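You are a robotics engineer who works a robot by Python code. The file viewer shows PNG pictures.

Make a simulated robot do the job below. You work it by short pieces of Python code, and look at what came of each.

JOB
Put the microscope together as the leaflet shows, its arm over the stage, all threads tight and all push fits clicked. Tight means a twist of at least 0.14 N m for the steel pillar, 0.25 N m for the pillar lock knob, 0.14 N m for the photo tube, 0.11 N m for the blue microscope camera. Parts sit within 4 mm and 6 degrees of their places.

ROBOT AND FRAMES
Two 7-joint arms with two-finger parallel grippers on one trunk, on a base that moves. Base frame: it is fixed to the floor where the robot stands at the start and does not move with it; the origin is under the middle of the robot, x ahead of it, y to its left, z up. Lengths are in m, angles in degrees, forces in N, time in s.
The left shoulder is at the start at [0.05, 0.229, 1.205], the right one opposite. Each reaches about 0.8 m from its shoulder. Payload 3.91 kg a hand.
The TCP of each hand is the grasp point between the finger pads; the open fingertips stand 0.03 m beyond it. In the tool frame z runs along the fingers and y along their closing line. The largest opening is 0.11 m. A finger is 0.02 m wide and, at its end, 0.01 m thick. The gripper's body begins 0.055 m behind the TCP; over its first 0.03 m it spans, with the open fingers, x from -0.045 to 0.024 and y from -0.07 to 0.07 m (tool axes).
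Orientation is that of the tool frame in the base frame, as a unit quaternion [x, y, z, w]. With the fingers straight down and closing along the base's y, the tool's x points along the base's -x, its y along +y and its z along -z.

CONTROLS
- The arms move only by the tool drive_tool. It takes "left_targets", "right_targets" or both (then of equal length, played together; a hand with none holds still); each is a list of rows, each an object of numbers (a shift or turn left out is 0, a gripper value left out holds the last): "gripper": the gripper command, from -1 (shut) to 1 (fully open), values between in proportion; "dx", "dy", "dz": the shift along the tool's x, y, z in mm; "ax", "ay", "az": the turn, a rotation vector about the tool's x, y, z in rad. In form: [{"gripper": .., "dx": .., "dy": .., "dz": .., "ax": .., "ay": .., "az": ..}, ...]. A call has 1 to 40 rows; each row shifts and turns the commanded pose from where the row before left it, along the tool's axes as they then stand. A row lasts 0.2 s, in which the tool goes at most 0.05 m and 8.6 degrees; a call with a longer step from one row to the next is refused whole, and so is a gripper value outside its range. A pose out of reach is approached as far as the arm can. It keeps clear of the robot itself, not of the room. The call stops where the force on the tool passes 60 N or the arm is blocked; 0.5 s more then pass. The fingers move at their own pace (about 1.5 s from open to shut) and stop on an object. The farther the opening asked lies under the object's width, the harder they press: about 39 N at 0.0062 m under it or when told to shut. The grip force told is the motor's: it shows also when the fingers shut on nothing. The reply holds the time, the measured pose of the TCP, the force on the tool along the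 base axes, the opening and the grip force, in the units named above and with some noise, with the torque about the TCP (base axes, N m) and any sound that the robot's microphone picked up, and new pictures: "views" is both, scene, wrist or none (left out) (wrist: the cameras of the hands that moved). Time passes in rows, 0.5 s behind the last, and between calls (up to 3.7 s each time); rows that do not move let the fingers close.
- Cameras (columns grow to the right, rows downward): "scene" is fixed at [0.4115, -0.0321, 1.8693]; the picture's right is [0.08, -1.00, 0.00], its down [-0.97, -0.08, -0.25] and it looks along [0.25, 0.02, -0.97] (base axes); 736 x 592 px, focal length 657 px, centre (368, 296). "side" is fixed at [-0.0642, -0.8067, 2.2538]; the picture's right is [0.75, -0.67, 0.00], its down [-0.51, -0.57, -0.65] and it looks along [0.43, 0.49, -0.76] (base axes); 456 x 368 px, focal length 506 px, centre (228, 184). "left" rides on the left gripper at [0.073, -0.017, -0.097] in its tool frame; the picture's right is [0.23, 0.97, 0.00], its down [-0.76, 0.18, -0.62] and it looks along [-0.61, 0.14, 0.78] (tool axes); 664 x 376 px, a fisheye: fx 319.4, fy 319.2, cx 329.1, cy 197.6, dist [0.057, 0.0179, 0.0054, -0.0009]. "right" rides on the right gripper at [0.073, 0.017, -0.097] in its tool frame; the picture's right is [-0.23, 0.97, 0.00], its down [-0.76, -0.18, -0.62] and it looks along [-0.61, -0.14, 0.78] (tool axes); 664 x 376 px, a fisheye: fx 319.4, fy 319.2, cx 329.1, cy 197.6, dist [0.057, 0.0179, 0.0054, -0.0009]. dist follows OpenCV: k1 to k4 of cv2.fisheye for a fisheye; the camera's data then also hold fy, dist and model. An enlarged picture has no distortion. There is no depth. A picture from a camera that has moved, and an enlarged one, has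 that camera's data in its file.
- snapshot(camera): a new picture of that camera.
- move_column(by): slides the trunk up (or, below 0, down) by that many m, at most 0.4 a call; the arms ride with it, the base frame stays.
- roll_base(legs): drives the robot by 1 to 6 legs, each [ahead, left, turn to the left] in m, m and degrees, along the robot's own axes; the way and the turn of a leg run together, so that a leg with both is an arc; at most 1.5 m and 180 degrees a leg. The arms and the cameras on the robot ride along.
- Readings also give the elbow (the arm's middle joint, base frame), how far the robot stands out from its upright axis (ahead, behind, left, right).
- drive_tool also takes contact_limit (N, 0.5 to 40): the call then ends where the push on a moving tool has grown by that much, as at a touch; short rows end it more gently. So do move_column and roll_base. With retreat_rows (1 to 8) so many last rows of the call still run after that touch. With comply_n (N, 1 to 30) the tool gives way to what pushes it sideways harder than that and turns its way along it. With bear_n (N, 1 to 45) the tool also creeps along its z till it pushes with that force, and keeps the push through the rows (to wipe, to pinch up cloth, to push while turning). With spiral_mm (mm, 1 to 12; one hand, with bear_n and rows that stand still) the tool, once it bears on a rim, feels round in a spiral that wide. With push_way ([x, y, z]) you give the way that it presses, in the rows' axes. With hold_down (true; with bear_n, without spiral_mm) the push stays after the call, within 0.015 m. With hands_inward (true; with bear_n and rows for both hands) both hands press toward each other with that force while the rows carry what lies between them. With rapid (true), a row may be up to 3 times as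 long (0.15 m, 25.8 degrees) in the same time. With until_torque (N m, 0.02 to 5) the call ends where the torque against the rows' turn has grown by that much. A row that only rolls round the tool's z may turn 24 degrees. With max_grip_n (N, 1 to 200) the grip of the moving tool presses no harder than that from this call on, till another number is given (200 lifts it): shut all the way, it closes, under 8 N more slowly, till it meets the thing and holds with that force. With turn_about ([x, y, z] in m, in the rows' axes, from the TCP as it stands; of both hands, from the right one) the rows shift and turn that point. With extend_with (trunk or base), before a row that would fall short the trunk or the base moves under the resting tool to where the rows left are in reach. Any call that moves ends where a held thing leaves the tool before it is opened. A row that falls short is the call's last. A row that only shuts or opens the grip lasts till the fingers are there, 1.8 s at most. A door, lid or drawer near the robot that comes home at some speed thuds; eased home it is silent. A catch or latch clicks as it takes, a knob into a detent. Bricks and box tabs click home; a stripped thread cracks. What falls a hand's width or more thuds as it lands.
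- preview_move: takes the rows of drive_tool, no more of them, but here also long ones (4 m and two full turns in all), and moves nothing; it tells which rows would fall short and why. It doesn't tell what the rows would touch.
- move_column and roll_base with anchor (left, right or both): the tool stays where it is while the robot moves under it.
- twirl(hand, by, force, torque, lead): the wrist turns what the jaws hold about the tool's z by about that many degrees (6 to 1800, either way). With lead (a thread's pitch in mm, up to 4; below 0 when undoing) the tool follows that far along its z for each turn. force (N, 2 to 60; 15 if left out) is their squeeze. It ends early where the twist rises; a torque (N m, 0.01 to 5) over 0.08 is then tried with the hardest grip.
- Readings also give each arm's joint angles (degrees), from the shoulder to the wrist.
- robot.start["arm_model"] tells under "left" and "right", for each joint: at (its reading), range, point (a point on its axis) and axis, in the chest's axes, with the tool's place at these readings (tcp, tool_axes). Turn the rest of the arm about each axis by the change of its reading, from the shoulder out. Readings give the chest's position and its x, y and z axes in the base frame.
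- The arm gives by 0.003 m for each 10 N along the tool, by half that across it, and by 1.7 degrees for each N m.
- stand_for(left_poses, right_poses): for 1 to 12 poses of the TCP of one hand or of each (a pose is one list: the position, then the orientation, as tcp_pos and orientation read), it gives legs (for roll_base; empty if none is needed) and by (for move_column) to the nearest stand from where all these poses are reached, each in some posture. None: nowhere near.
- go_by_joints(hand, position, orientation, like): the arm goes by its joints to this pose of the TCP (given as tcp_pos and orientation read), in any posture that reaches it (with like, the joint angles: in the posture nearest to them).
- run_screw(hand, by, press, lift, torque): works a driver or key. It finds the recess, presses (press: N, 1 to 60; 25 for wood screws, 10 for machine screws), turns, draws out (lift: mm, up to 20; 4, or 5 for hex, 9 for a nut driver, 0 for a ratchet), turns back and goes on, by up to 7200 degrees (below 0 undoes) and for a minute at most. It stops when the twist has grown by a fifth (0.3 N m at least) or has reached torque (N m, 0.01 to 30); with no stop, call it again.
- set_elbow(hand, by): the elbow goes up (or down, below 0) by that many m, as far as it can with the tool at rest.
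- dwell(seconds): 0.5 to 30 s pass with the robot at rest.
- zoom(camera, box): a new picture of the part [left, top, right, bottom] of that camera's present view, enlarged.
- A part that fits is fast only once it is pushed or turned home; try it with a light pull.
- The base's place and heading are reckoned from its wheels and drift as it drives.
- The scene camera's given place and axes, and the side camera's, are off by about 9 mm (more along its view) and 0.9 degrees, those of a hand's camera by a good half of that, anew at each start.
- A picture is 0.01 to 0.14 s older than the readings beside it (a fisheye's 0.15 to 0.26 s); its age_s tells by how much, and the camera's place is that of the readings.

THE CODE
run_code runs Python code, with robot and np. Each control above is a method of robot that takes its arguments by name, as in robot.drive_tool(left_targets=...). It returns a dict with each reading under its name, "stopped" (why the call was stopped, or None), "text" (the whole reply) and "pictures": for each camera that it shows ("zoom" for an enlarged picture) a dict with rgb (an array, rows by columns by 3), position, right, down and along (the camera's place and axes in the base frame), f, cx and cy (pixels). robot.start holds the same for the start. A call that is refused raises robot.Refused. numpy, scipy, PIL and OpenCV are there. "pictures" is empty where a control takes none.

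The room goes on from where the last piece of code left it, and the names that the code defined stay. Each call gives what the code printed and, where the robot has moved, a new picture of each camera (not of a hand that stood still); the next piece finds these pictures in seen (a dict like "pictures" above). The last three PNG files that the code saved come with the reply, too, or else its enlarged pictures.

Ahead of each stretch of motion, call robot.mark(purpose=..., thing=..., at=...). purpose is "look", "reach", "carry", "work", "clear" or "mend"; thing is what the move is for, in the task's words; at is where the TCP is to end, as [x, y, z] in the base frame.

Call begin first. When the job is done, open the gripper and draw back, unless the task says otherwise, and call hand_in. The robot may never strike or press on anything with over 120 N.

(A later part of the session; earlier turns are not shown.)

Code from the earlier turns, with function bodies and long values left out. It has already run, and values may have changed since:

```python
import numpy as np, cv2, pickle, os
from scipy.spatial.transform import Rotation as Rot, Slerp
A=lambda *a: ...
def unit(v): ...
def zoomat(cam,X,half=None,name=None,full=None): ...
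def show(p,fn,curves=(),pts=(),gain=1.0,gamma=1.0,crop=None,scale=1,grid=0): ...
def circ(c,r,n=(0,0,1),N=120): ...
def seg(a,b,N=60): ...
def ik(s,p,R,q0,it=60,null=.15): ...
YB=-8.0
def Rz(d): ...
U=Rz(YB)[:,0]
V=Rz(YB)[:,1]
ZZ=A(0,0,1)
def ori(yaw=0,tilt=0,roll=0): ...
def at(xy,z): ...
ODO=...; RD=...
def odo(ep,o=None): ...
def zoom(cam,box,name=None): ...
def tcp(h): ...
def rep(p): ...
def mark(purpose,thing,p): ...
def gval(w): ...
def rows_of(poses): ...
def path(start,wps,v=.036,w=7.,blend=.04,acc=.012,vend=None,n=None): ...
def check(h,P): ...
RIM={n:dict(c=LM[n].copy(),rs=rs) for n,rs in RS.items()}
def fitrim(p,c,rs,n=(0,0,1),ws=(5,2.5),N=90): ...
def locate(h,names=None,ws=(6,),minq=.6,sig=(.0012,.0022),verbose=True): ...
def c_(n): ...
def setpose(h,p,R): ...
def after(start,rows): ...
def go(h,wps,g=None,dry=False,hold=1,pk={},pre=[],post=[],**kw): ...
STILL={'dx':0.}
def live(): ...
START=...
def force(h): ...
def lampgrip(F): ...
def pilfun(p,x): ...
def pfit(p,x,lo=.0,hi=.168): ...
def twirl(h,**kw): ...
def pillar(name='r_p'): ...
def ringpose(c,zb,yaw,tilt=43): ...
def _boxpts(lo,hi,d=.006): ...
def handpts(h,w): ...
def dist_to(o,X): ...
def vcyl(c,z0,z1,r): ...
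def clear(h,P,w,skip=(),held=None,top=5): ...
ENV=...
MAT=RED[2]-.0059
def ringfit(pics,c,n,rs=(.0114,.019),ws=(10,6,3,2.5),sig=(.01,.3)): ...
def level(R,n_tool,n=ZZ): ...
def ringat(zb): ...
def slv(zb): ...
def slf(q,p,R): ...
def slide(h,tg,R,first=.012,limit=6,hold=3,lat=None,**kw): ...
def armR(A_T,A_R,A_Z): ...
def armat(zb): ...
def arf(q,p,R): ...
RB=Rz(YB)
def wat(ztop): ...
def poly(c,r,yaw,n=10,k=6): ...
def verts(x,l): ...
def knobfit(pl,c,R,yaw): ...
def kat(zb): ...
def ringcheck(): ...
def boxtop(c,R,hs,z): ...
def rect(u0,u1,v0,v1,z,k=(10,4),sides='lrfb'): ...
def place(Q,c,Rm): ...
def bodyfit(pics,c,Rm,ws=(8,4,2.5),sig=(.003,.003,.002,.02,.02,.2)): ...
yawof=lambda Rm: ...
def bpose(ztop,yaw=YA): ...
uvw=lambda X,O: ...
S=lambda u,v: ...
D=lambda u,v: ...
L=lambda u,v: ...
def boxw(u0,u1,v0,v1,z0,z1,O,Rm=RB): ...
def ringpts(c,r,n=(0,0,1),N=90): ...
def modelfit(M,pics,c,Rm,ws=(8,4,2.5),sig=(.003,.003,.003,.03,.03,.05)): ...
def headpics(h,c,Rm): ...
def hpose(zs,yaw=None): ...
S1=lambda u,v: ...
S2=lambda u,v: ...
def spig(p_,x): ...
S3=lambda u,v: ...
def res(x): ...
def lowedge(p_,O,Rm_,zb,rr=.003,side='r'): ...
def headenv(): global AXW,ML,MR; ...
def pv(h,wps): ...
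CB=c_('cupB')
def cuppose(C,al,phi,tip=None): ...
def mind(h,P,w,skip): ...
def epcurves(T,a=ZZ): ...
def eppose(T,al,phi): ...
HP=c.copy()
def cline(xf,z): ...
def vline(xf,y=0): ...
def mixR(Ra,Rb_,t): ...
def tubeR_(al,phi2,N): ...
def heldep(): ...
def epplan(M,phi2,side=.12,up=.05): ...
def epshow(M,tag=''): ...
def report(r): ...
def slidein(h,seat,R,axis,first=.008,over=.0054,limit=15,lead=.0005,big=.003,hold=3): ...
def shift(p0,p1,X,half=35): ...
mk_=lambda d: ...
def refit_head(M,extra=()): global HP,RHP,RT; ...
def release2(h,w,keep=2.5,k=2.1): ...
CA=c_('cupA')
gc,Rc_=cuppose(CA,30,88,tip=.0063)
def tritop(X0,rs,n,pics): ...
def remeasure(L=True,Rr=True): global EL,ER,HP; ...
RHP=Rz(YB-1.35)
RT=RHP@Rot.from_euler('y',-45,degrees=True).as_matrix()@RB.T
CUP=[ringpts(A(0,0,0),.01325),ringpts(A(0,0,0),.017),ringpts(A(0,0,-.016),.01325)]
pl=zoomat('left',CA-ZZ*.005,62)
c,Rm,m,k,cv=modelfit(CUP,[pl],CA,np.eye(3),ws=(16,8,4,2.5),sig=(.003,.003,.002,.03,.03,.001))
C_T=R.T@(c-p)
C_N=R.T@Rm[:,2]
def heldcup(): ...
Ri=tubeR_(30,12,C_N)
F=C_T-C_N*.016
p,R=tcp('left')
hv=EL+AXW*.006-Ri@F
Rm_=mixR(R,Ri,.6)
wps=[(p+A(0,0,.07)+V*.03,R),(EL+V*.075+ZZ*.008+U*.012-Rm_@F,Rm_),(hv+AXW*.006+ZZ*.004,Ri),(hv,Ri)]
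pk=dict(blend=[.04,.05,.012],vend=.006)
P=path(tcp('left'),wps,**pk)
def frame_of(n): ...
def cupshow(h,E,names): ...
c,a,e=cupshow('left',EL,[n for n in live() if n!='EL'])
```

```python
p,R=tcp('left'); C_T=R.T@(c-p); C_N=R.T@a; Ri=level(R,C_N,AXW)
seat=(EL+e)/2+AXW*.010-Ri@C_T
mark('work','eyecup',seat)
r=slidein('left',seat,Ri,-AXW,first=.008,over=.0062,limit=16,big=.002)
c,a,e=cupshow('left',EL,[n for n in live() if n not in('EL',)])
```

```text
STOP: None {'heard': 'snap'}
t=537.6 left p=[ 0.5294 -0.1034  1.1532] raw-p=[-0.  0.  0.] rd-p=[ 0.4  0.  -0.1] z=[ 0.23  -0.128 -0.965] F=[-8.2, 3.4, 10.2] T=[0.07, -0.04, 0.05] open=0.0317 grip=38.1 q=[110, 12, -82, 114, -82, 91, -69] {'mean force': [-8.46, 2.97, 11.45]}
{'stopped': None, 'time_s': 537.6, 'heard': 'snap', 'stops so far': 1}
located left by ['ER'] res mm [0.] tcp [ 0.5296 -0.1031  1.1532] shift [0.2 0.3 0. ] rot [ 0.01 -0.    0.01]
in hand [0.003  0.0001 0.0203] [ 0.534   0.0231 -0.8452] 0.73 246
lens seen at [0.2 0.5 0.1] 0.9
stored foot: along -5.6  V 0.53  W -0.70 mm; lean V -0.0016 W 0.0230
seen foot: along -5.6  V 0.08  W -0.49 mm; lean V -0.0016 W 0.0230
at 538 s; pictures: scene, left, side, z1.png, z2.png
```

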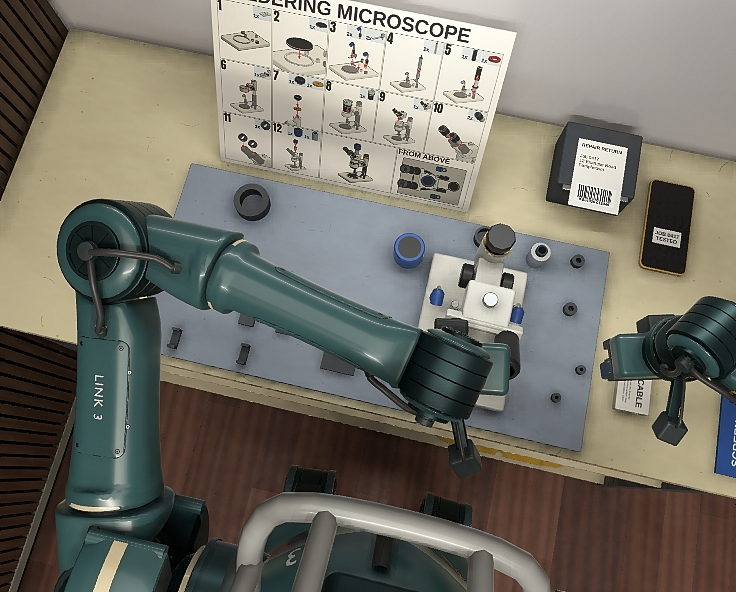

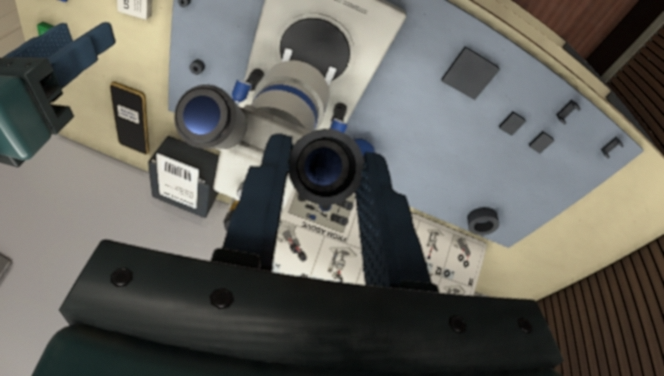

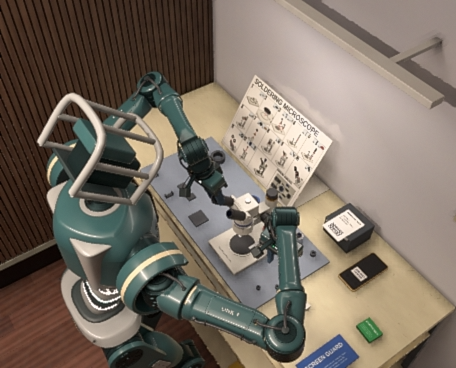

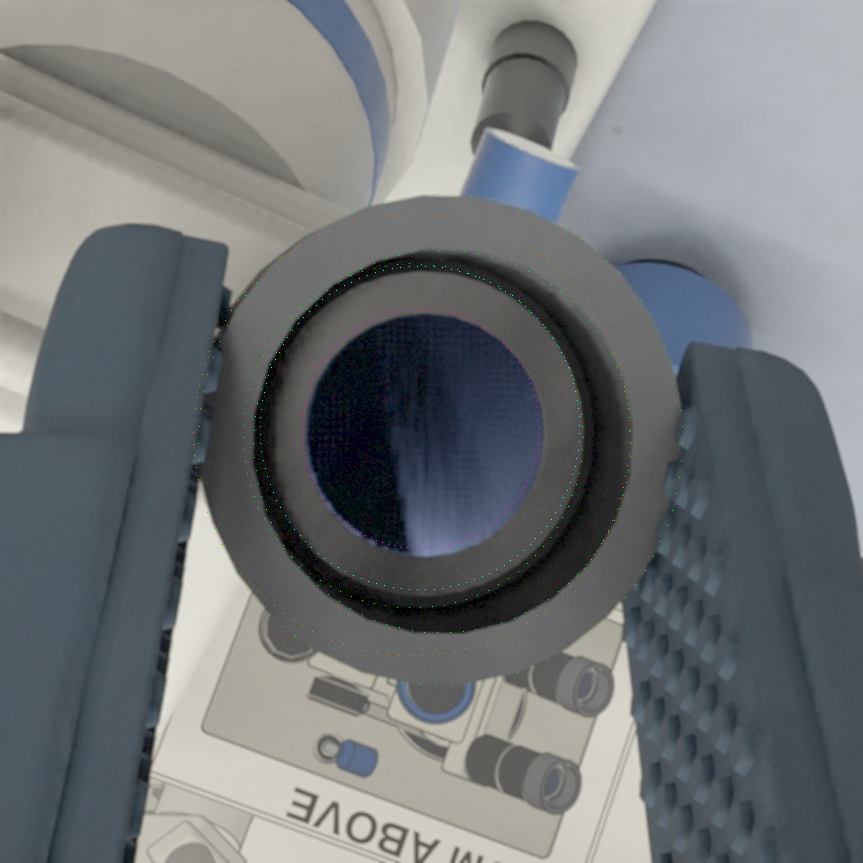

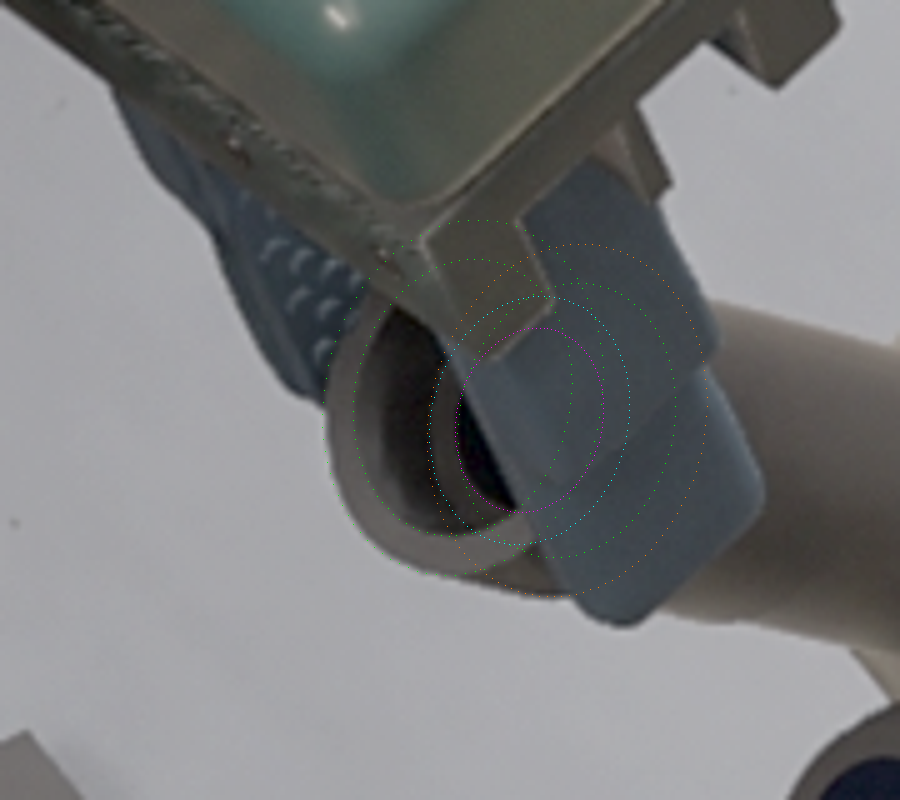

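```python
ENV['cupL']=('cyl',EL-AXW*.006,EL+AXW*.010,.017)
def links(h,P,skip=('chest','strip','mat')):
    cp_=A(RD['chest position']); cR=np.array(RD['chest axes']).T; Ro,to=odo(len(ODO)-1); q=np.radians(RD[h+'_joint angles']); out={}
    for p_,R_ in P:
        q,e,mg,J=ik(h,cR.T@(rep(p_)-cp_),cR.T@Ro.T@R_,q,it=30,null=.02); w=p_-R_[:,2]*.19; el=Ro@(cp_+cR@J[3])+to
        X=seg(el,w,25)
        for n_,o_ in ENV.items():
            if n_ not in skip: out[n_]=min(out.get(n_,9),(dist_to(o_,X)-np.linspace(.06,.047,25)).min())
    return 'forearm: '+', '.join(f'{n_} {d*1000:.0f}' for n_,d in sorted(out.items(),key=lambda x:x[1])[:3])+f' elbow {el.round(2)}'
print(RD['right_elbow'],links('right',[tcp('right')]))
for al,phi in((-12,170),(-15,165),(-15,175),(-18,165),(-18,175),(-20,180),(-15,150),(-10,160)):
    g,Rr=cuppose(CB,al,phi,tip=.0013+.01*abs(np.sin(np.radians(al)))); p,R=tcp('right')
    wps=[(A(.70,-.32,1.06),mixR(R,Rr,.7)),(at(g,1.02)-V*.02,Rr),(g+A(0,0,.04),Rr),(g,Rr)]
    P=path((p,R),wps,blend=[.05,.04,.02],w=8)
    print(al,phi,len(P),clear('right',P,.046,skip=('cupB','mat'),top=4),'|',links('right',P),'|',check('right',P)[7:],robot.preview_move(right_targets=rows_of(P))['text'][:150])
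CM=c_('cam')
for yaw in(0,20,45,70,90,120):
    g=CM+A(0,0,.006); b=mind('left',[(g,ori(yaw)),(g+A(0,0,.05),ori(yaw)),(g+A(0,0,.1),ori(yaw))],.064,('cam',)); print(yaw,b)
```

```text
[0.3458, -0.547, 1.212] forearm: epR 147, tubeR 156, headP 163 elbow [ 0.34 -0.55  1.22]
-12 170 27 clear: armT 25 (body@24), leaflet 25 (finger@26), sleeve 26 (body@25.5), knobP 26 (body@20.5) | forearm: knobP -13, washer -3, armT -2 elbow [ 0.52 -0.28  1.09] | margin 0 err 413.6 elbow z>=1.09 q=[  72.   -0. -147.    2. -164.  -84. -172.] right hand would fall short: row 6, 7, 8, 9, 10, 11, 12, 13, 14, 15, 16, 17, 18, 19, 20, 21, 22, 23, 24 (row 6: joint 7 at its end (1 is at the should
-15 165 27 clear: leaflet 23 (finger@26), armT 28 (body@24), sleeve 29 (body@25), parcel 31 (camera@26) | forearm: knobP -6, washer 2, armT 3 elbow [ 0.52 -0.28  1.09] | margin 0 err 457.9 elbow z>=1.09 q=[  72.    0. -147.    2. -164.  -85. -168.] right hand would fall short: row 6, 7, 8, 9, 10, 11, 12, 13, 14, 15, 16, 17, 18, 19, 20, 21, 22, 23, 24 (row 6: joint 7 at its end (1 is at the should
-15 175 28 clear: leaflet 28 (finger@27), knobP 30 (body@21.5), armT 30 (body@25), sleeve 31 (body@26) | forearm: knobP -12, washer -3, armT -1 elbow [ 0.52 -0.28  1.1 ] | margin 0 err 376.6 elbow z>=1.09 q=[  73.   -0. -147.    2. -164.  -87. -172.] right hand would fall short: row 6, 7, 8, 9, 10, 11, 12, 13, 14, 15, 16, 17, 18, 19, 20, 21, 22, 23, 24, 25 (row 6: joint 7 at its end (1 is at the sh
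-18 165 27 clear: leaflet 22 (body@26), parcel 28 (camera@26), base 31 (finger@25), ptube 32 (finger@24.5) | forearm: knobP -2, washer 4, armT 5 elbow [ 0.52 -0.28  1.09] | margin 0 err 374.5 elbow z>=1.09 q=[  73.    0. -147.    2. -164.  -88. -165.] right hand would fall short: row 6, 7, 8, 9, 10, 11, 12, 13, 14, 15, 16, 17, 18, 19, 20, 21, 22, 23, 24 (row 6: joint 7 at its end (1 is at the should
-18 175 28 clear: leaflet 28 (finger@27), ptube 32 (finger@25.5), knobP 34 (body@21.5), armT 35 (body@25) | forearm: knobP -11, washer -2, armT -1 elbow [ 0.52 -0.28  1.1 ] | margin 0 err 395.7 elbow z>=1.10 q=[  73.   -1. -147.    2. -164.  -92. -170.] right hand would fall short: row 6, 7, 8, 9, 10, 11, 12, 13, 14, 15, 16, 17, 18, 19, 20, 21, 22, 23, 24, 25 (row 6: joint 7 at its end (1 is at the sh
-20 180 29 clear: leaflet 30 (finger@28), ptube 33 (finger@26.5), parcel 34 (body@28), knobP 36 (body@22.5) | forearm: knobP -11, washer -3, armT -2 elbow [ 0.52 -0.28  1.1 ] | margin 0 err 410.0 elbow z>=1.10 q=[  73.   -1. -147.    2. -164.  -90. -172.] right hand would fall short: row 6, 7, 8, 9, 10, 11, 12, 13, 14, 15, 16, 17, 18, 19, 20, 21, 22, 23, 24, 25, 26 (row 6: joint 7 at its end (1 is at th
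-15 150 25 clear: parcel 10 (camera@24), leaflet 15 (body@24), armT 20 (body@22), sleeve 21 (body@23) | forearm: knobP 1, washer 8, armT 8 elbow [ 0.52 -0.28  1.09] | margin 0 err 355.3 elbow z>=1.09 q=[  72.    0. -147.    2. -164.  -85. -154.] right hand would fall short: row 6, 7, 8, 9, 10, 11, 12, 13, 14, 15, 16, 17, 18, 19, 20, 21 (row 6: joint 7 at its end (1 is at the shoulder); short b
-10 160 26 clear: armT 18 (body@23), sleeve 19 (body@24), leaflet 20 (finger@25), knobP 23 (body@20.5) | forearm: knobP -11, washer -2, armT -1 elbow [ 0.52 -0.28  1.09] | margin 0 err 296.0 elbow z>=1.09 q=[  72.    0. -147.    2. -164.  -82. -167.] right hand would fall short: row 6, 7, 8, 9, 10, 11, 12, 13, 14, 15, 16, 17, 18, 19, 20, 21, 22, 24 (row 6: joint 7 at its end (1 is at the shoulder);
0 (np.float64(0.0012155396703699209), 'finger', 'base')
20 (np.float64(0.0012155396703699209), 'finger', 'base')
45 (np.float64(-0.013434066396907703), 'camera', 'armK')
70 (np.float64(-0.005009454814355142), 'camera', 'armT')
90 (np.float64(0.006271889762711338), 'camera', 'armT')
120 (np.float64(0.00829212589488319), 'finger', 'base')
at 538 s; pictures: scene, side
```

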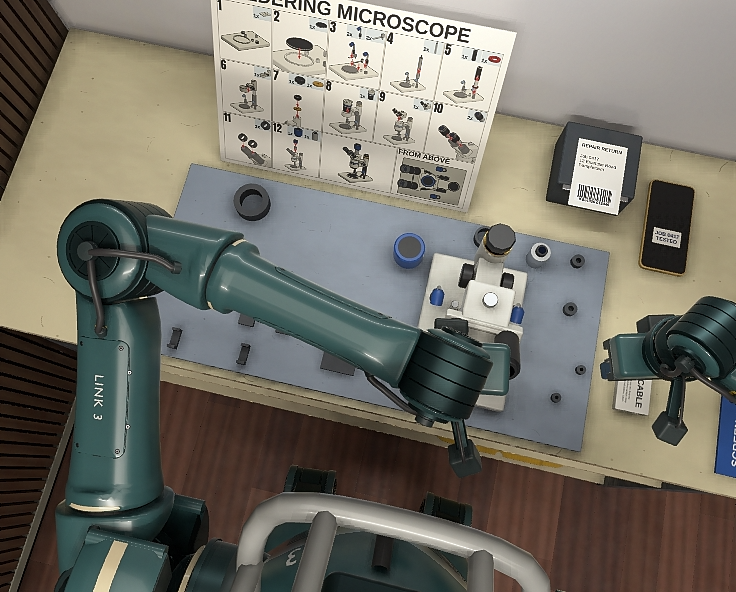

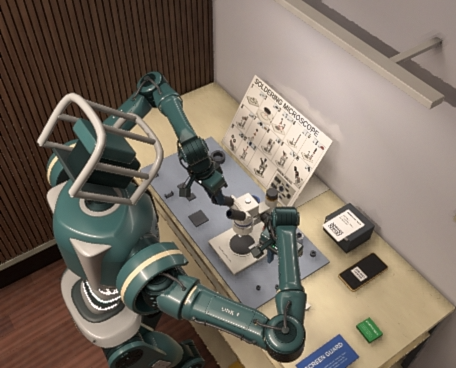

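```python
for al,phi in((20,-55),(22,-60),(25,-55),(25,-62),(25,-70),(30,-60),(30,-70)):
    g,Rr=cuppose(CB,al,phi,tip=.0013+.01*abs(np.sin(np.radians(al)))); p,R=tcp('right')
    wps=[(g-Rr[:,2]*.05+A(0,-.02,.08),Rr),(g-Rr[:,2]*.025+A(0,0,.01),Rr),(g,Rr)]
    P=path((p,R),wps,blend=[.05,.02],w=8)
    print(al,phi,len(P),clear('right',P,.046,skip=('cupB','mat'),top=5),'|',links('right',P),'|',check('right',P)[7:],robot.preview_move(right_targets=rows_of(P))['text'][:150])
for al in(20,25,30):
  for phi2 in(-10,-25,-40):
    Rr=RT@Rz(phi2)@ori(0,-al); g=ER+AXW*.014-Rr[:,2]*.026; P=path(tcp('right'),[(g+A(0,-.08,.02),Rr),(g,Rr)])
    print(al,phi2,clear('right',P[-3:],.046,skip=('epR',),top=3),check('right',P)[7:])
for yaw in(-15,0,15,90,105,120,140):
    g=CM+A(0,0,.010); b=clear('left',[(g,ori(yaw)),(g+A(0,0,.05),ori(yaw)),(g+A(0,0,.1),ori(yaw))],.062,skip=('cam',),top=3); print(yaw,b)
pc=zoomat('side',CM-ZZ*.02,38); show(zoom('scene',[268,112,318,160]),'z1.png')
```

```text
20 -55 17 clear: base 17 (finger@16), leaflet 17 (finger@16), sleeve 26 (finger@15), ptube 26 (body@16), knobP 32 (body@7) | forearm: knobP 28, washer 35, armT 36 elbow [ 0.53 -0.3   1.14] | margin 24 err 0.0 elbow z>=1.13 q=[  77.    5.  -89.   28.  -76.   83. -104.] every row is in reach
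22 -60 18 clear: base 16 (finger@17), leaflet 18 (finger@17), ptube 21 (body@17), sleeve 24 (finger@16), armT 31 (body@15.5) | forearm: knobP 37, washer 43, armT 43 elbow [ 0.53 -0.31  1.14] | margin 24 err 0.0 elbow z>=1.13 q=[ 76.   7. -88.  30. -75.  82. -99.] every row is in reach
25 -55 17 clear: base 17 (finger@16), leaflet 17 (finger@16), ptube 23 (body@16), sleeve 26 (finger@15), parcel 32 (body@16) | forearm: headP 20, epR 23, tubeR 24 elbow [ 0.53 -0.27  1.13] | margin 9 err 0.0 elbow z>=1.13 q=[  76.   -2.  -85.   11.  -74.   87. -114.] every row is in reach
25 -62 18 clear: base 16 (finger@17), ptube 17 (body@17), leaflet 18 (finger@17), sleeve 24 (finger@16), parcel 32 (body@17) | forearm: knobP 44, washer 49, armT 49 elbow [ 0.52 -0.32  1.13] | margin 24 err 0.0 elbow z>=1.13 q=[  76.    7.  -87.   29.  -72.   82. -100.] every row is in reach
25 -70 19 clear: base 15 (finger@18), ptube 16 (body@18), leaflet 18 (finger@18), sleeve 19 (body@18), armT 24 (body@16.5) | forearm: knobP 52, armT 55, washer 55 elbow [ 0.52 -0.34  1.13] | margin 24 err 0.0 elbow z>=1.12 q=[ 75.  13. -86.  38. -74.  77. -88.] every row is in reach
30 -60 18 clear: ptube 15 (body@17), base 16 (finger@17), leaflet 18 (finger@17), parcel 21 (body@17), sleeve 25 (finger@16.5) | forearm: epR 14, headP 15, tubeR 16 elbow [ 0.53 -0.26  1.13] | margin 3 err 1.0 elbow z>=1.13 q=[  76.   -3.  -84.    5.  -71.   89. -115.] every row is in reach
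30 -70 19 clear: ptube 10 (body@18), base 15 (finger@18), parcel 18 (body@18), leaflet 19 (finger@18), sleeve 23 (finger@17) | forearm: armK 63, knobP 64, armT 66 elbow [ 0.52 -0.34  1.13] | margin 24 err 0.0 elbow z>=1.12 q=[ 74.  12. -85.  34. -69.  78. -93.] every row is in reach
20 -10 clear: cupL 11 (finger@2), chest 17 (camera@2), epL 17 (finger@2) margin 4 err 0.0 elbow z>=1.23 q=[128.  39. -93. 138. -80.  84. -70.]
20 -25 clear: cupL 11 (finger@2), epL 18 (finger@2), chest 23 (camera@2) margin 2 err 0.0 elbow z>=1.23 q=[125.  44. -90. 141. -83.  81. -57.]
20 -40 clear: cupL 15 (finger@2), epL 21 (finger@2), chest 24 (camera@2) margin 0 err 3.5 elbow z>=1.23 q=[122.  48. -88. 144. -87.  80. -43.]
25 -10 clear: cupL 11 (finger@2), epL 17 (finger@2), chest 26 (camera@2) margin 7 err 0.0 elbow z>=1.23 q=[127.  41. -93. 135. -76.  83. -75.]
25 -25 clear: cupL 11 (finger@2), epL 19 (finger@2), chest 32 (camera@2) margin 5 err 0.0 elbow z>=1.23 q=[123.  46. -89. 139. -80.  80. -62.]
25 -40 clear: cupL 16 (finger@2), epL 22 (finger@2), chest 34 (camera@2) margin 1 err 0.0 elbow z>=1.23 q=[119.  51. -86. 143. -84.  78. -49.]
30 -10 clear: cupL 11 (finger@2), epL 17 (finger@2), chest 36 (camera@2) margin 11 err 0.0 elbow z>=1.23 q=[125.  41. -93. 132. -72.  83. -79.]
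30 -25 clear: cupL 12 (finger@2), epL 19 (finger@2), tubeR 39 (finger@1) margin 8 err 0.0 elbow z>=1.23 q=[121.  48. -89. 136. -76.  80. -67.]
30 -40 clear: cupL 16 (finger@2), epL 23 (finger@2), tubeR 39 (finger@2) margin 3 err 0.0 elbow z>=1.23 q=[116.  53. -84. 141. -80.  76. -54.]
-15 clear: base 5 (finger@0), armK 8 (body@0), armT 24 (body@0)
0 clear: base 5 (finger@0), armK 14 (body@0), armT 23 (body@0.5)
15 clear: base 5 (finger@0), armK 11 (camera@0), head 22 (camera@0.5)
90 clear: armT 6 (camera@0), knobP 7 (camera@0.5), washer 7 (camera@1)
105 clear: sockLLhead 15 (body@0), base 18 (finger@0), sockLLstem 21 (body@0)
120 clear: base 10 (finger@0), armK 15 (body@0), sockLLhead 18 (body@0)
140 clear: base 5 (finger@0), armK 9 (body@0), sockLLhead 16 (body@0)
at 538 s; pictures: scene, side, z1.png
```

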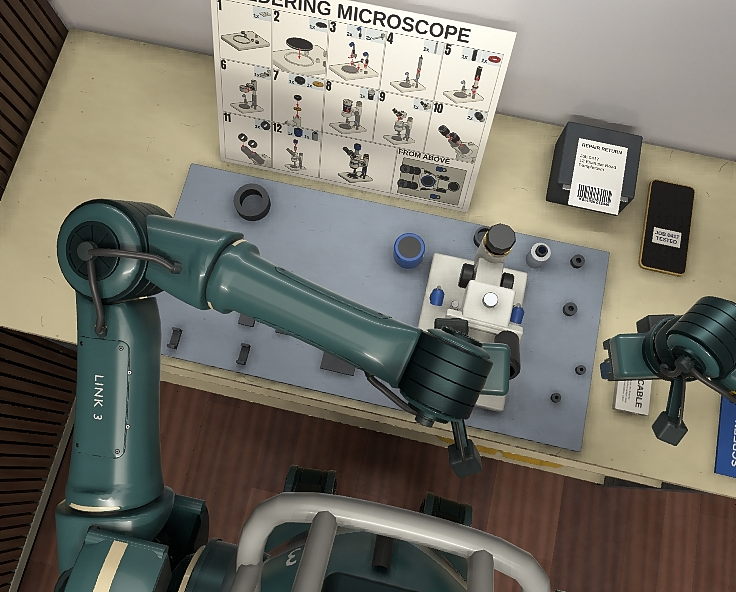

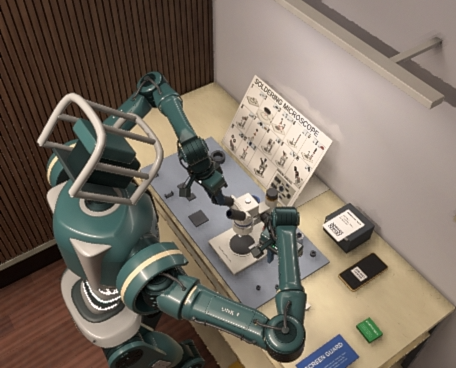

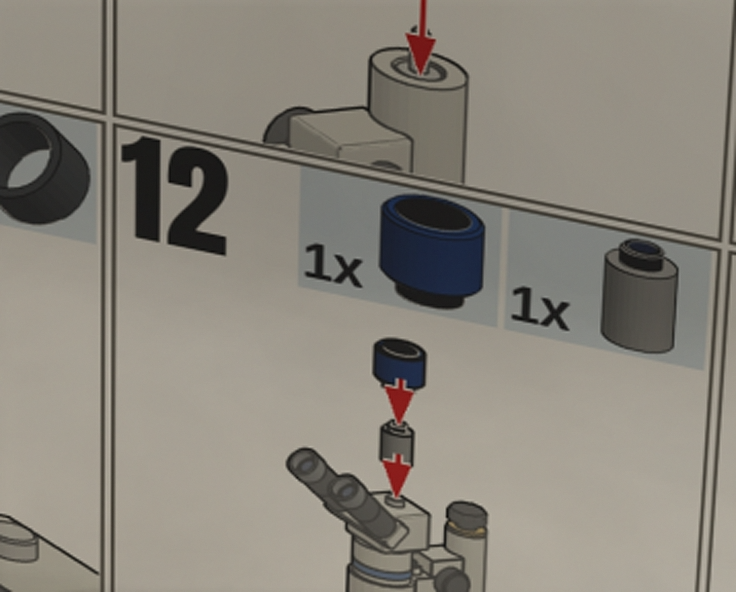

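```python
pre,p,R=release2('left',.046)
wait=at(CM+V*.085-U*.01,1.03); RW=ori(3)
wps=[(p-R[:,2]*.036,R),(p-R[:,2]*.036+V*.085+U*.05,mixR(R,RW,.4)),(wait,RW)]
pk=dict(blend=[.012,.05],vend=.010)
P=path(after(START['left'],pre),wps,**pk); print(len(P),clear('left',P,.046,top=6),links('left',P))
mark('clear','eyecup',wait)
r=go('left',wps,g=[(.5,.064)],pre=pre,hold=3,pk=pk); report(r)
o=locate('left',[n for n in live() if n not in('EL','ER','hstudP')],ws=(8,))
pa,pb=remeasure(L=False)
CLp,e_,q_=tritop(EL+AXW*.010,[.01325,.017],AXW,(pa,pb)); print('cup over eyepiece',(CLp-EL)@AXW*1000,uvw(CLp,EL+AXW*.01),e_,q_)
RIM['EL']['gone']=True; RIM['CL']=dict(c=CLp,rs=[.01325,.017],n=AXW.copy())
cv=[circ(CLp,.017,AXW),circ(ER,.012,AXW),circ(HP,.008)]
show(pa,'z2.png',cv,scale=1.4,gamma=.6); show(pb,'z3.png',cv,crop=(88,64,348,294),scale=3.7,gamma=.6)
```

```text
15 clear: cupL 6 (finger@0), epL 7 (finger@0), epR 12 (finger@0), tubeL 28 (finger@0), tubeR 32 (finger@0), chest 32 (camera@2) forearm: cupL 154, epL 164, epR 176 elbow [0.58 0.28 1.25]
t=541.7 left p=[0.7435 0.03   1.0301] raw-p=[-0.9  1.1  0.2] rd-p=[0.9 1.  0.1] z=[ 0.     0.005 -1.   ] F=[0.9, -0.6, 0.0] T=[0.01, -0.06, 0.02] open=0.0641 grip=0.0 q=[92, 27, -90, 82, -89, 92, -123] {'mean force': [0.08, -0.18, 0.0]}
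{'stopped': None, 'time_s': 541.7, 'stops so far': 1}
located left by ['cupB', 'cam', 'hholder'] res mm [0.01 0.01 0.02] tcp [0.7439 0.0309 1.0295] shift [ 1.3 -0.1 -0.8] rot [-0.   -0.02 -0.03]
stud [14.7 -0.9 51.9] [0.06 0.06] [np.float64(1.0), np.float64(0.99)]
ER [-86.2 -28.6  27.6] [0.02 0.02] [np.float64(0.91), np.float64(0.82)]
cup over eyepiece 9.897639668304585 [ 0.1  0.4 -0. ] [0.04 0.04] [np.float64(0.97), np.float64(0.96)]
at 542 s; pictures: scene, left, side, z2.png, z3.png
```

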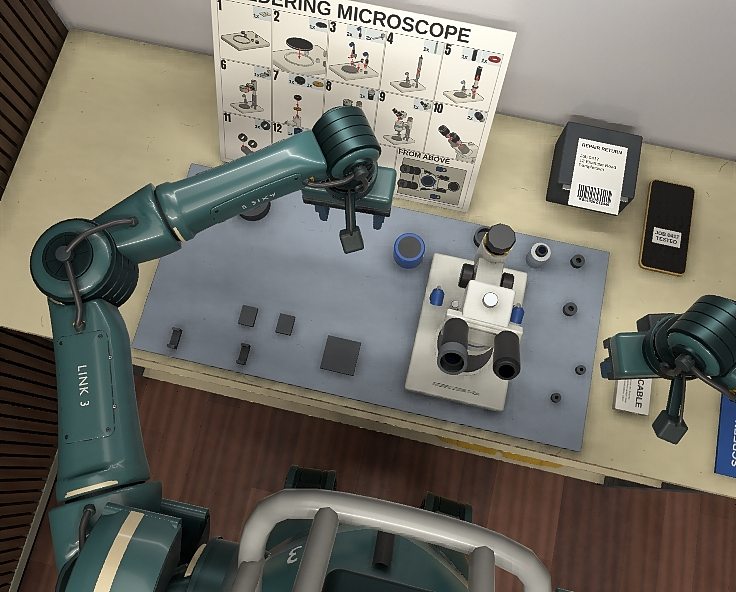

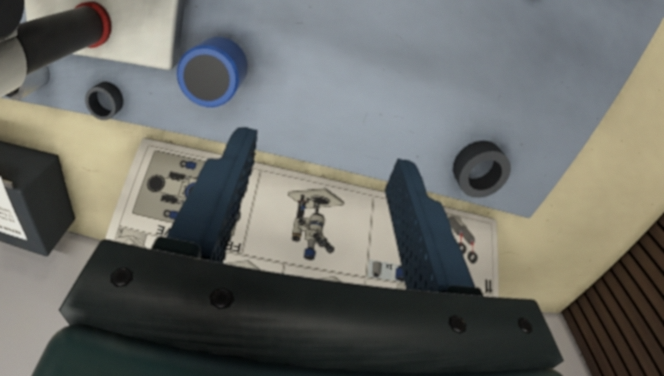

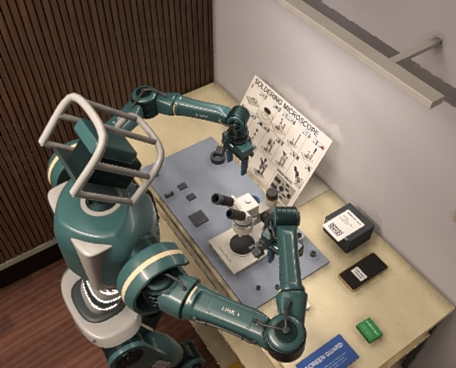

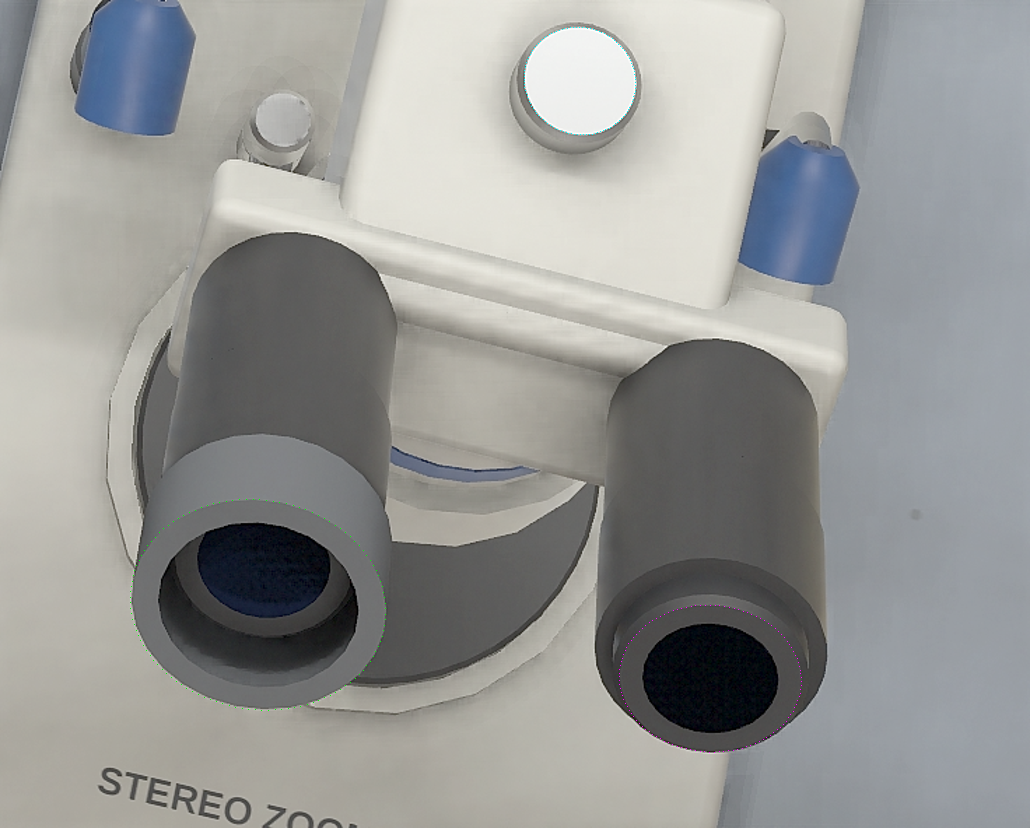

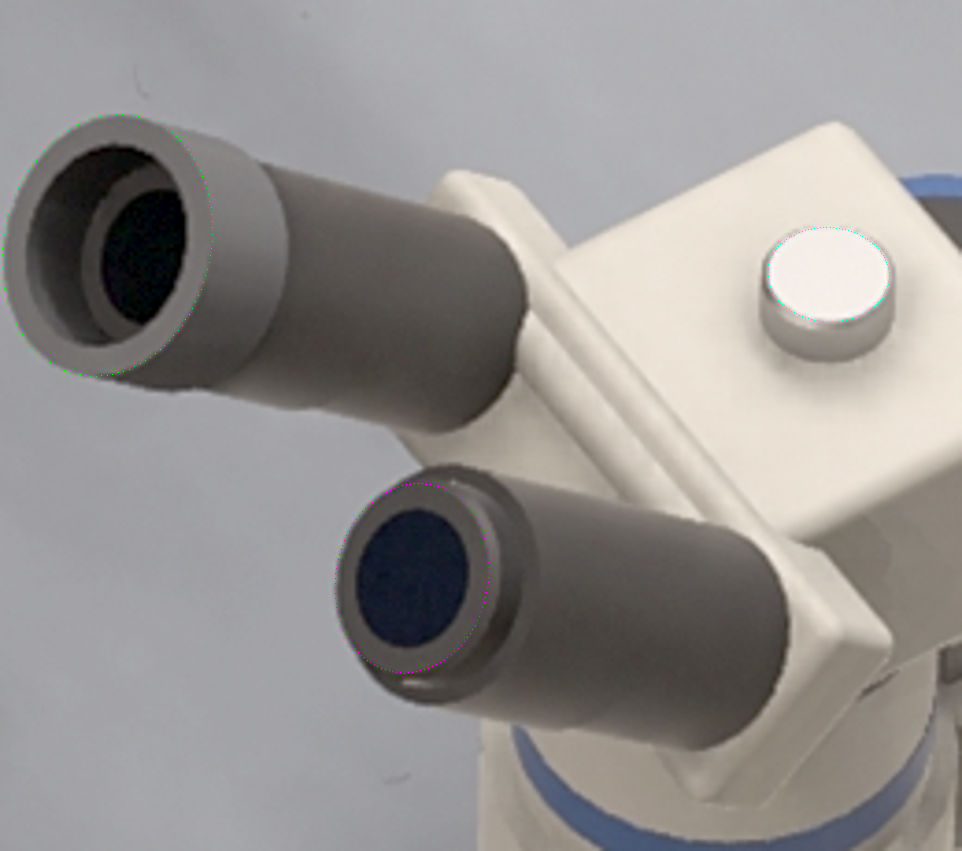

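```python
ENV['cupL']=('cyl',CLp-AXW*.016,CLp,.017)
CB=c_('cupB'); gc,Rc_=cuppose(CB,27,-66,tip=.0059); hv=gc-Rc_[:,2]*.020+A(0,0,.004)
p,R=tcp('right')
wps=[(gc-Rc_[:,2]*.05+A(0,-.03,.08),Rc_),(hv,Rc_)]
pk=dict(blend=[.05],w=8,vend=.008)
P=path((p,R),wps,**pk); print(len(P),clear('right',P+[(gc,Rc_)],.049,skip=('mat',),top=8),links('right',P+[(gc,Rc_)]),robot.preview_move(right_targets=rows_of(P+[(gc,Rc_)]))['text'][:150])
mark('reach','eyecup',gc)
r=go('right',wps,g=[(.2,.048)],hold=4,pk=pk); report(r); print(RD['right_elbow'])
o=locate('right',[n for n in live() if n not in('CL','ER','hstudP')],ws=(8,))
pl=zoomat('right',CB-ZZ*.005,62); show(pl,'z1.png',[circ(CB,.017),circ(CB,.01325),circ(at(CB,MAT),.01325)],gamma=.5,scale=1.3)
show(zoomat('side',CB+A(0,-.03,.08),60),'z2.png',scale=2,gamma=.7)
```

```text
19 clear: cupB 8 (finger@19), ptube 14 (body@19), base 14 (finger@19), leaflet 17 (finger@19), sleeve 22 (finger@19), parcel 26 (body@19), pillar 30 (finger@19), armT 33 (body@18.5) forearm: knobP 54, armK 57, armT 57 elbow [ 0.52 -0.33  1.13] every row is in reach
t=546.2 right p=[ 0.7874 -0.1956  0.9147] raw-p=[ 0.7 -0.   0.5] rd-p=[ 1.2  0.2 -0.6] z=[-0.127  0.432 -0.893] F=[-0.2, 0.2, 1.0] T=[0.02, 0.02, 0.0] open=0.0474 grip=0.0 q=[77, 12, -86, 34, -71, 82, -95] {'mean force': [0.48, 0.28, -0.22]}
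{'stopped': None, 'time_s': 546.2, 'stops so far': 1}
[0.5221, -0.341, 1.1369]
located right by ['cupB', 'knobCL', 'clip1h'] res mm [0.03 0.18 0.06] tcp [ 0.7879 -0.1958  0.9137] shift [-0.2 -0.2 -1.5] rot [-0.17  0.17 -0.1 ]
at 546 s; pictures: scene, right, side, z1.png, z2.png
```

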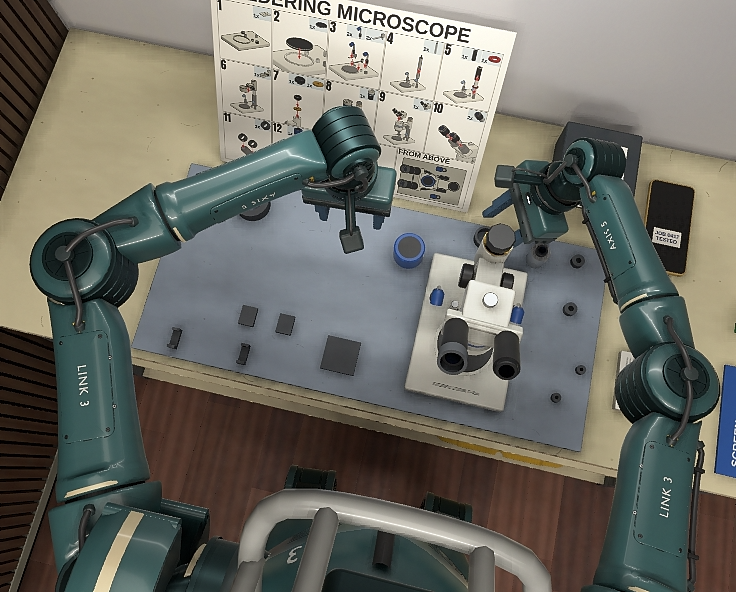

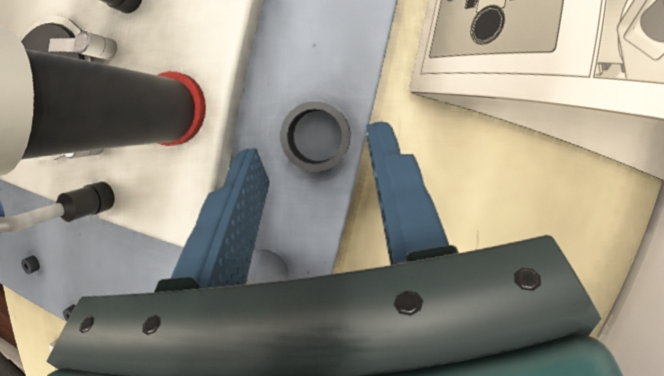

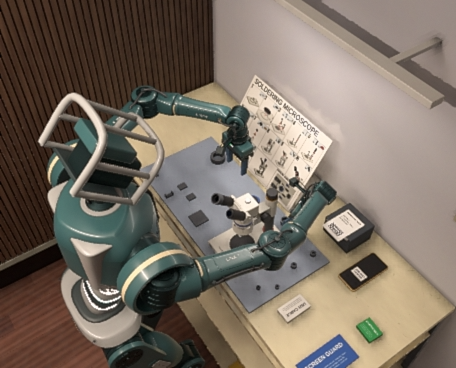

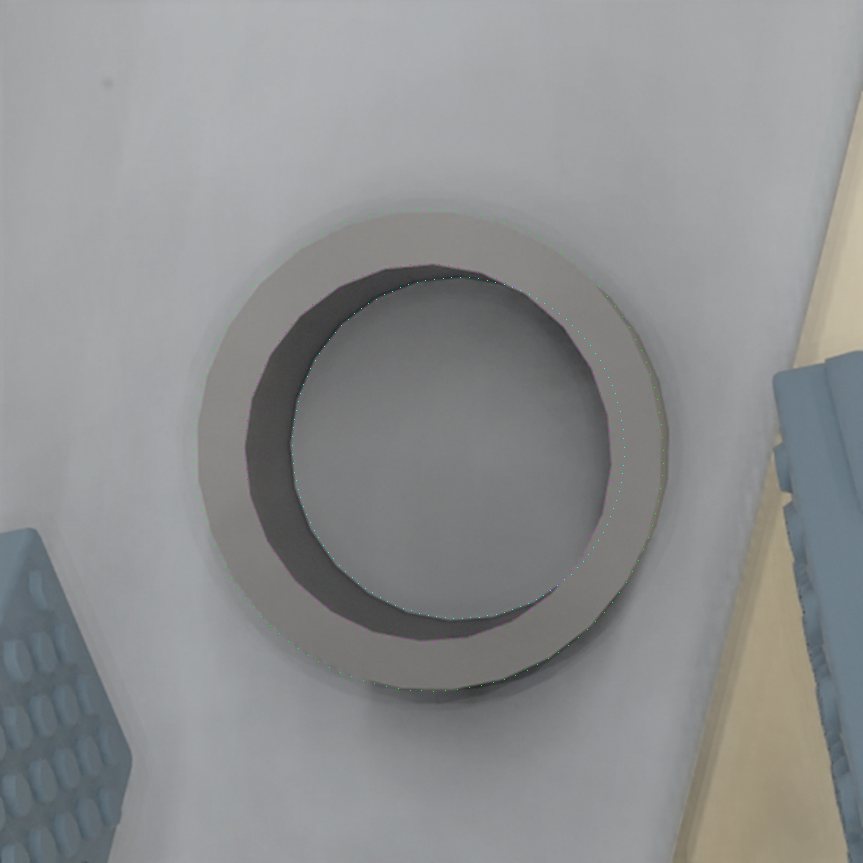

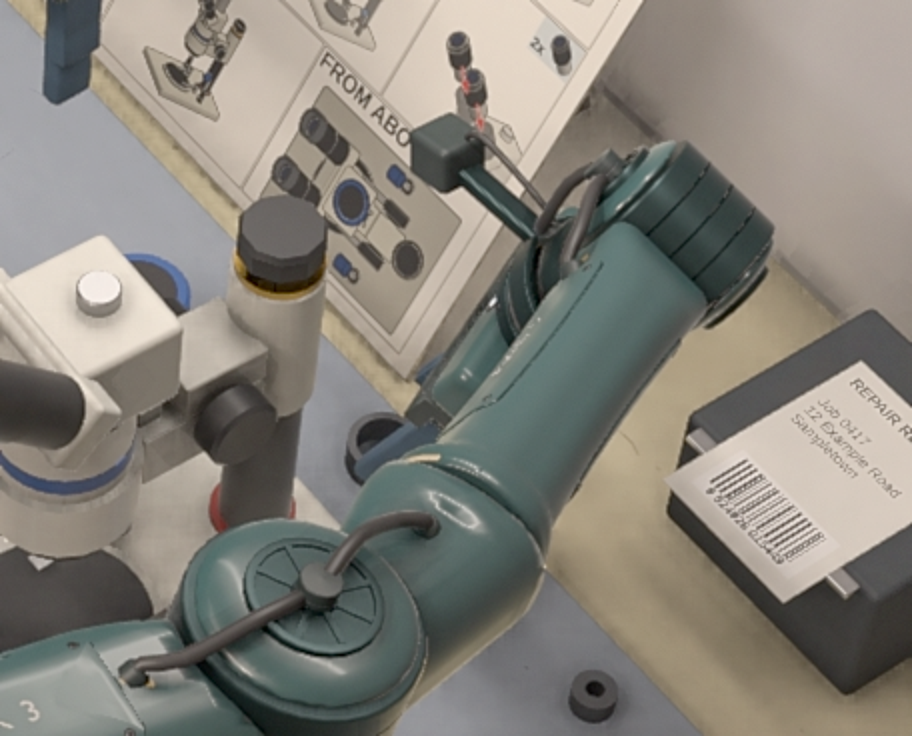

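```python
c,Rm,m,k,cv=modelfit(CUP,[pl],CB,np.eye(3),ws=(6,4,2.5),sig=(.003,.003,.003,.003,.003,.001)); print('cup',(c-CB)*1000,Rm[:,2],m,k)
p,R=tcp('right'); setpose('right',p-(c-CB)*A(1,1,.6),R); print(tcp('right')[0])
r=go('right',[(gc,Rc_)],g=.044,hold=1,pk=dict(v=.012,acc=.004),post=[dict(gripper=gval(.026)),STILL,STILL,STILL]); report(r)
p,R=tcp('right'); pl=zoomat('right',CB-ZZ*.005,62)
c,Rm,m,k,cv=modelfit(CUP,[pl],CB,np.eye(3),ws=(16,8,4,2.5),sig=(.003,.003,.002,.03,.03,.001)); print('cup',(c-CB)*1000,Rm[:,2],m,k)
C_T=R.T@(c-p); C_N=R.T@Rm[:,2]; print(C_T,C_N,R.T@ZZ)
show(pl,'z1.png',[cv],gamma=.5,scale=1.3)
RIM['cupB']['gone']=True; ENV.pop('cupB',None)
Ri=tubeR_(27,-12,C_N); F=C_T-C_N*.016; hv=ER+AXW*.006-Ri@F; Rm_=mixR(R,Ri,.7)
wps=[(p+A(0,0,.075)-V*.035,R),(A(.73,-.29,1.07),mixR(R,Ri,.2)),(ER-V*.08+ZZ*.012+U*.012-Rm_@F,Rm_),(hv+AXW*.006+ZZ*.004,Ri),(hv,Ri)]
pk=dict(blend=[.04,.06,.05,.012],vend=.006)
P=path(tcp('right'),wps,**pk); print(len(P),clear('right',P,.032,held=heldcup(),top=10,skip=('mat',)),links('right',P)); print('  ',check('right',P),robot.preview_move(right_targets=rows_of(P))['text'][:200])
```

```text
cup [-0.123  -0.0478 -0.9287] [0.0107 0.0041 0.9999] 0.51 250
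[ 0.788  -0.1958  0.9142]
t=548.9 right p=[ 0.7848 -0.1869  0.8929] raw-p=[ 0.5 -0.1  0.3] rd-p=[-0.9 -0.1 -0.6] z=[-0.121  0.44  -0.89 ] F=[0.2, 0.1, -0.5] T=[0.05, 0.0, -0.01] open=0.0321 grip=38.7 q=[75, 11, -86, 34, -71, 79, -95] {'mean force': [-0.04, 0.05, -0.3]}
{'stopped': None, 'time_s': 548.9, 'stops so far': 1}
cup [0.2215 0.2373 0.1994] [0.0012 0.0016 1.    ] 0.55 249
[0.0034 0.0001 0.0203] [ 0.4574  0.0087 -0.8892] [ 0.4563  0.0071 -0.8898]
22 clear: epR 6 (held@21), ptube 14 (body@0), cupL 18 (finger@21), base 22 (finger@0), epL 23 (finger@21), leaflet 24 (finger@0), parcel 26 (body@0), sleeve 27 (body@0), chest 29 (camera@19), armT 34 (body@1.5) forearm: knobP 55, armK 56, armT 57 elbow [ 0.4  -0.47  1.34]
   model: margin 9 err 0.0 elbow z>=1.12 q=[126.  42. -92. 135. -74.  83. -75.] every row is in reach
at 549 s; pictures: scene, right, side, z1.png
```

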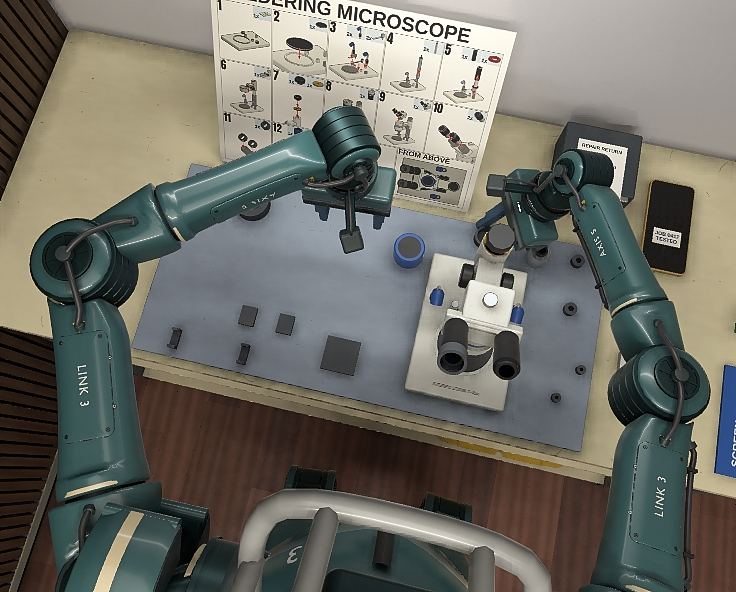

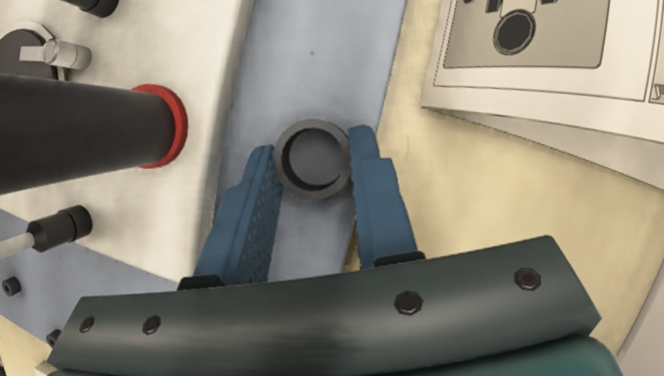

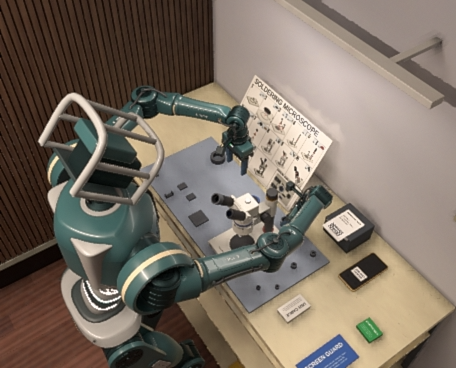

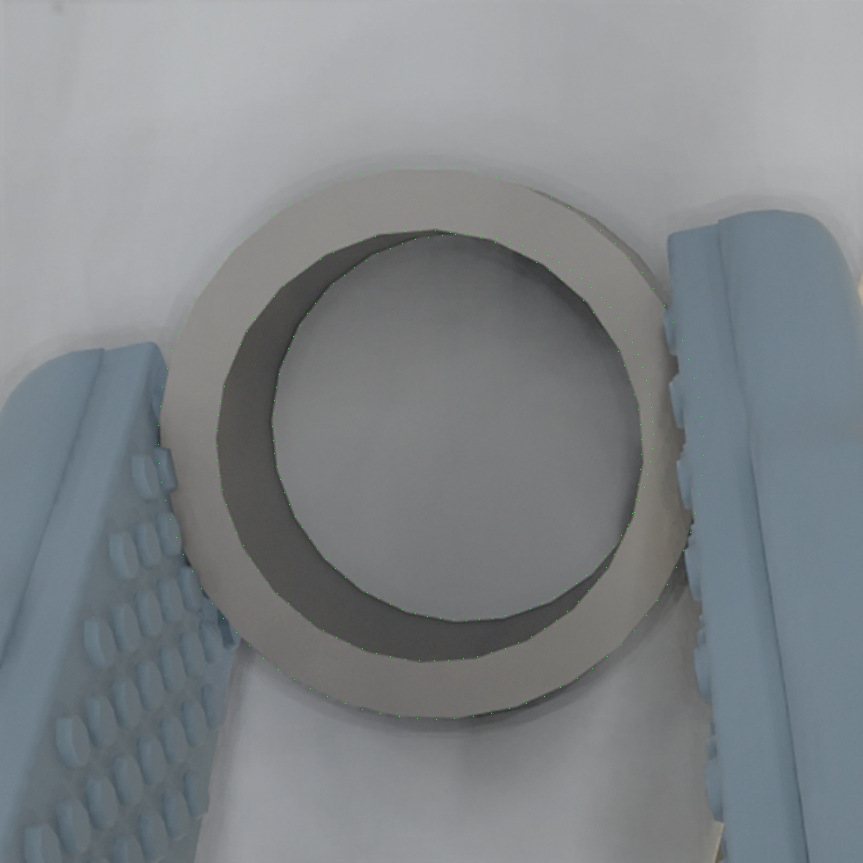

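```python
mark('carry','eyecup',hv-AXW*.012)
r=go('right',wps,hold=4,pk=pk); report(r)
c,a,e=cupshow('right',ER,[n for n in live() if n!='ER'])
```

```text
t=554.0 right p=[ 0.5093 -0.1675  1.161 ] raw-p=[ 0.5 -0.2  0.2] rd-p=[0.9 0.2 0.6] z=[ 0.325  0.05  -0.944] F=[-0.3, 0.2, 0.0] T=[0.02, 0.04, 0.0] open=0.0321 grip=38.2 q=[111, 41, -77, 135, -79, 94, -72] {'mean force': [0.13, -0.08, -0.23]}
{'stopped': None, 'time_s': 554.0, 'stops so far': 1}
located right by ['clip1h', 'clip2h', 'CL'] res mm [0.46 0.38 0.04] tcp [ 0.5082 -0.1677  1.1624] shift [-1.6  0.1  1.1] rot [0.06 0.09 0.07]
in hand [0.0032 0.     0.0205] [ 0.4603  0.0116 -0.8877] 0.67 238
lens seen at [-0.1 -0.5 -0.1] 1.0
stored foot: along 7.4  V -0.52  W -0.33 mm; lean V 0.0039 W 0.0000
seen foot: along 7.4  V -0.01  W -0.42 mm; lean V 0.0039 W 0.0000
at 554 s; pictures: scene, right, side, z1.png, z2.png
```

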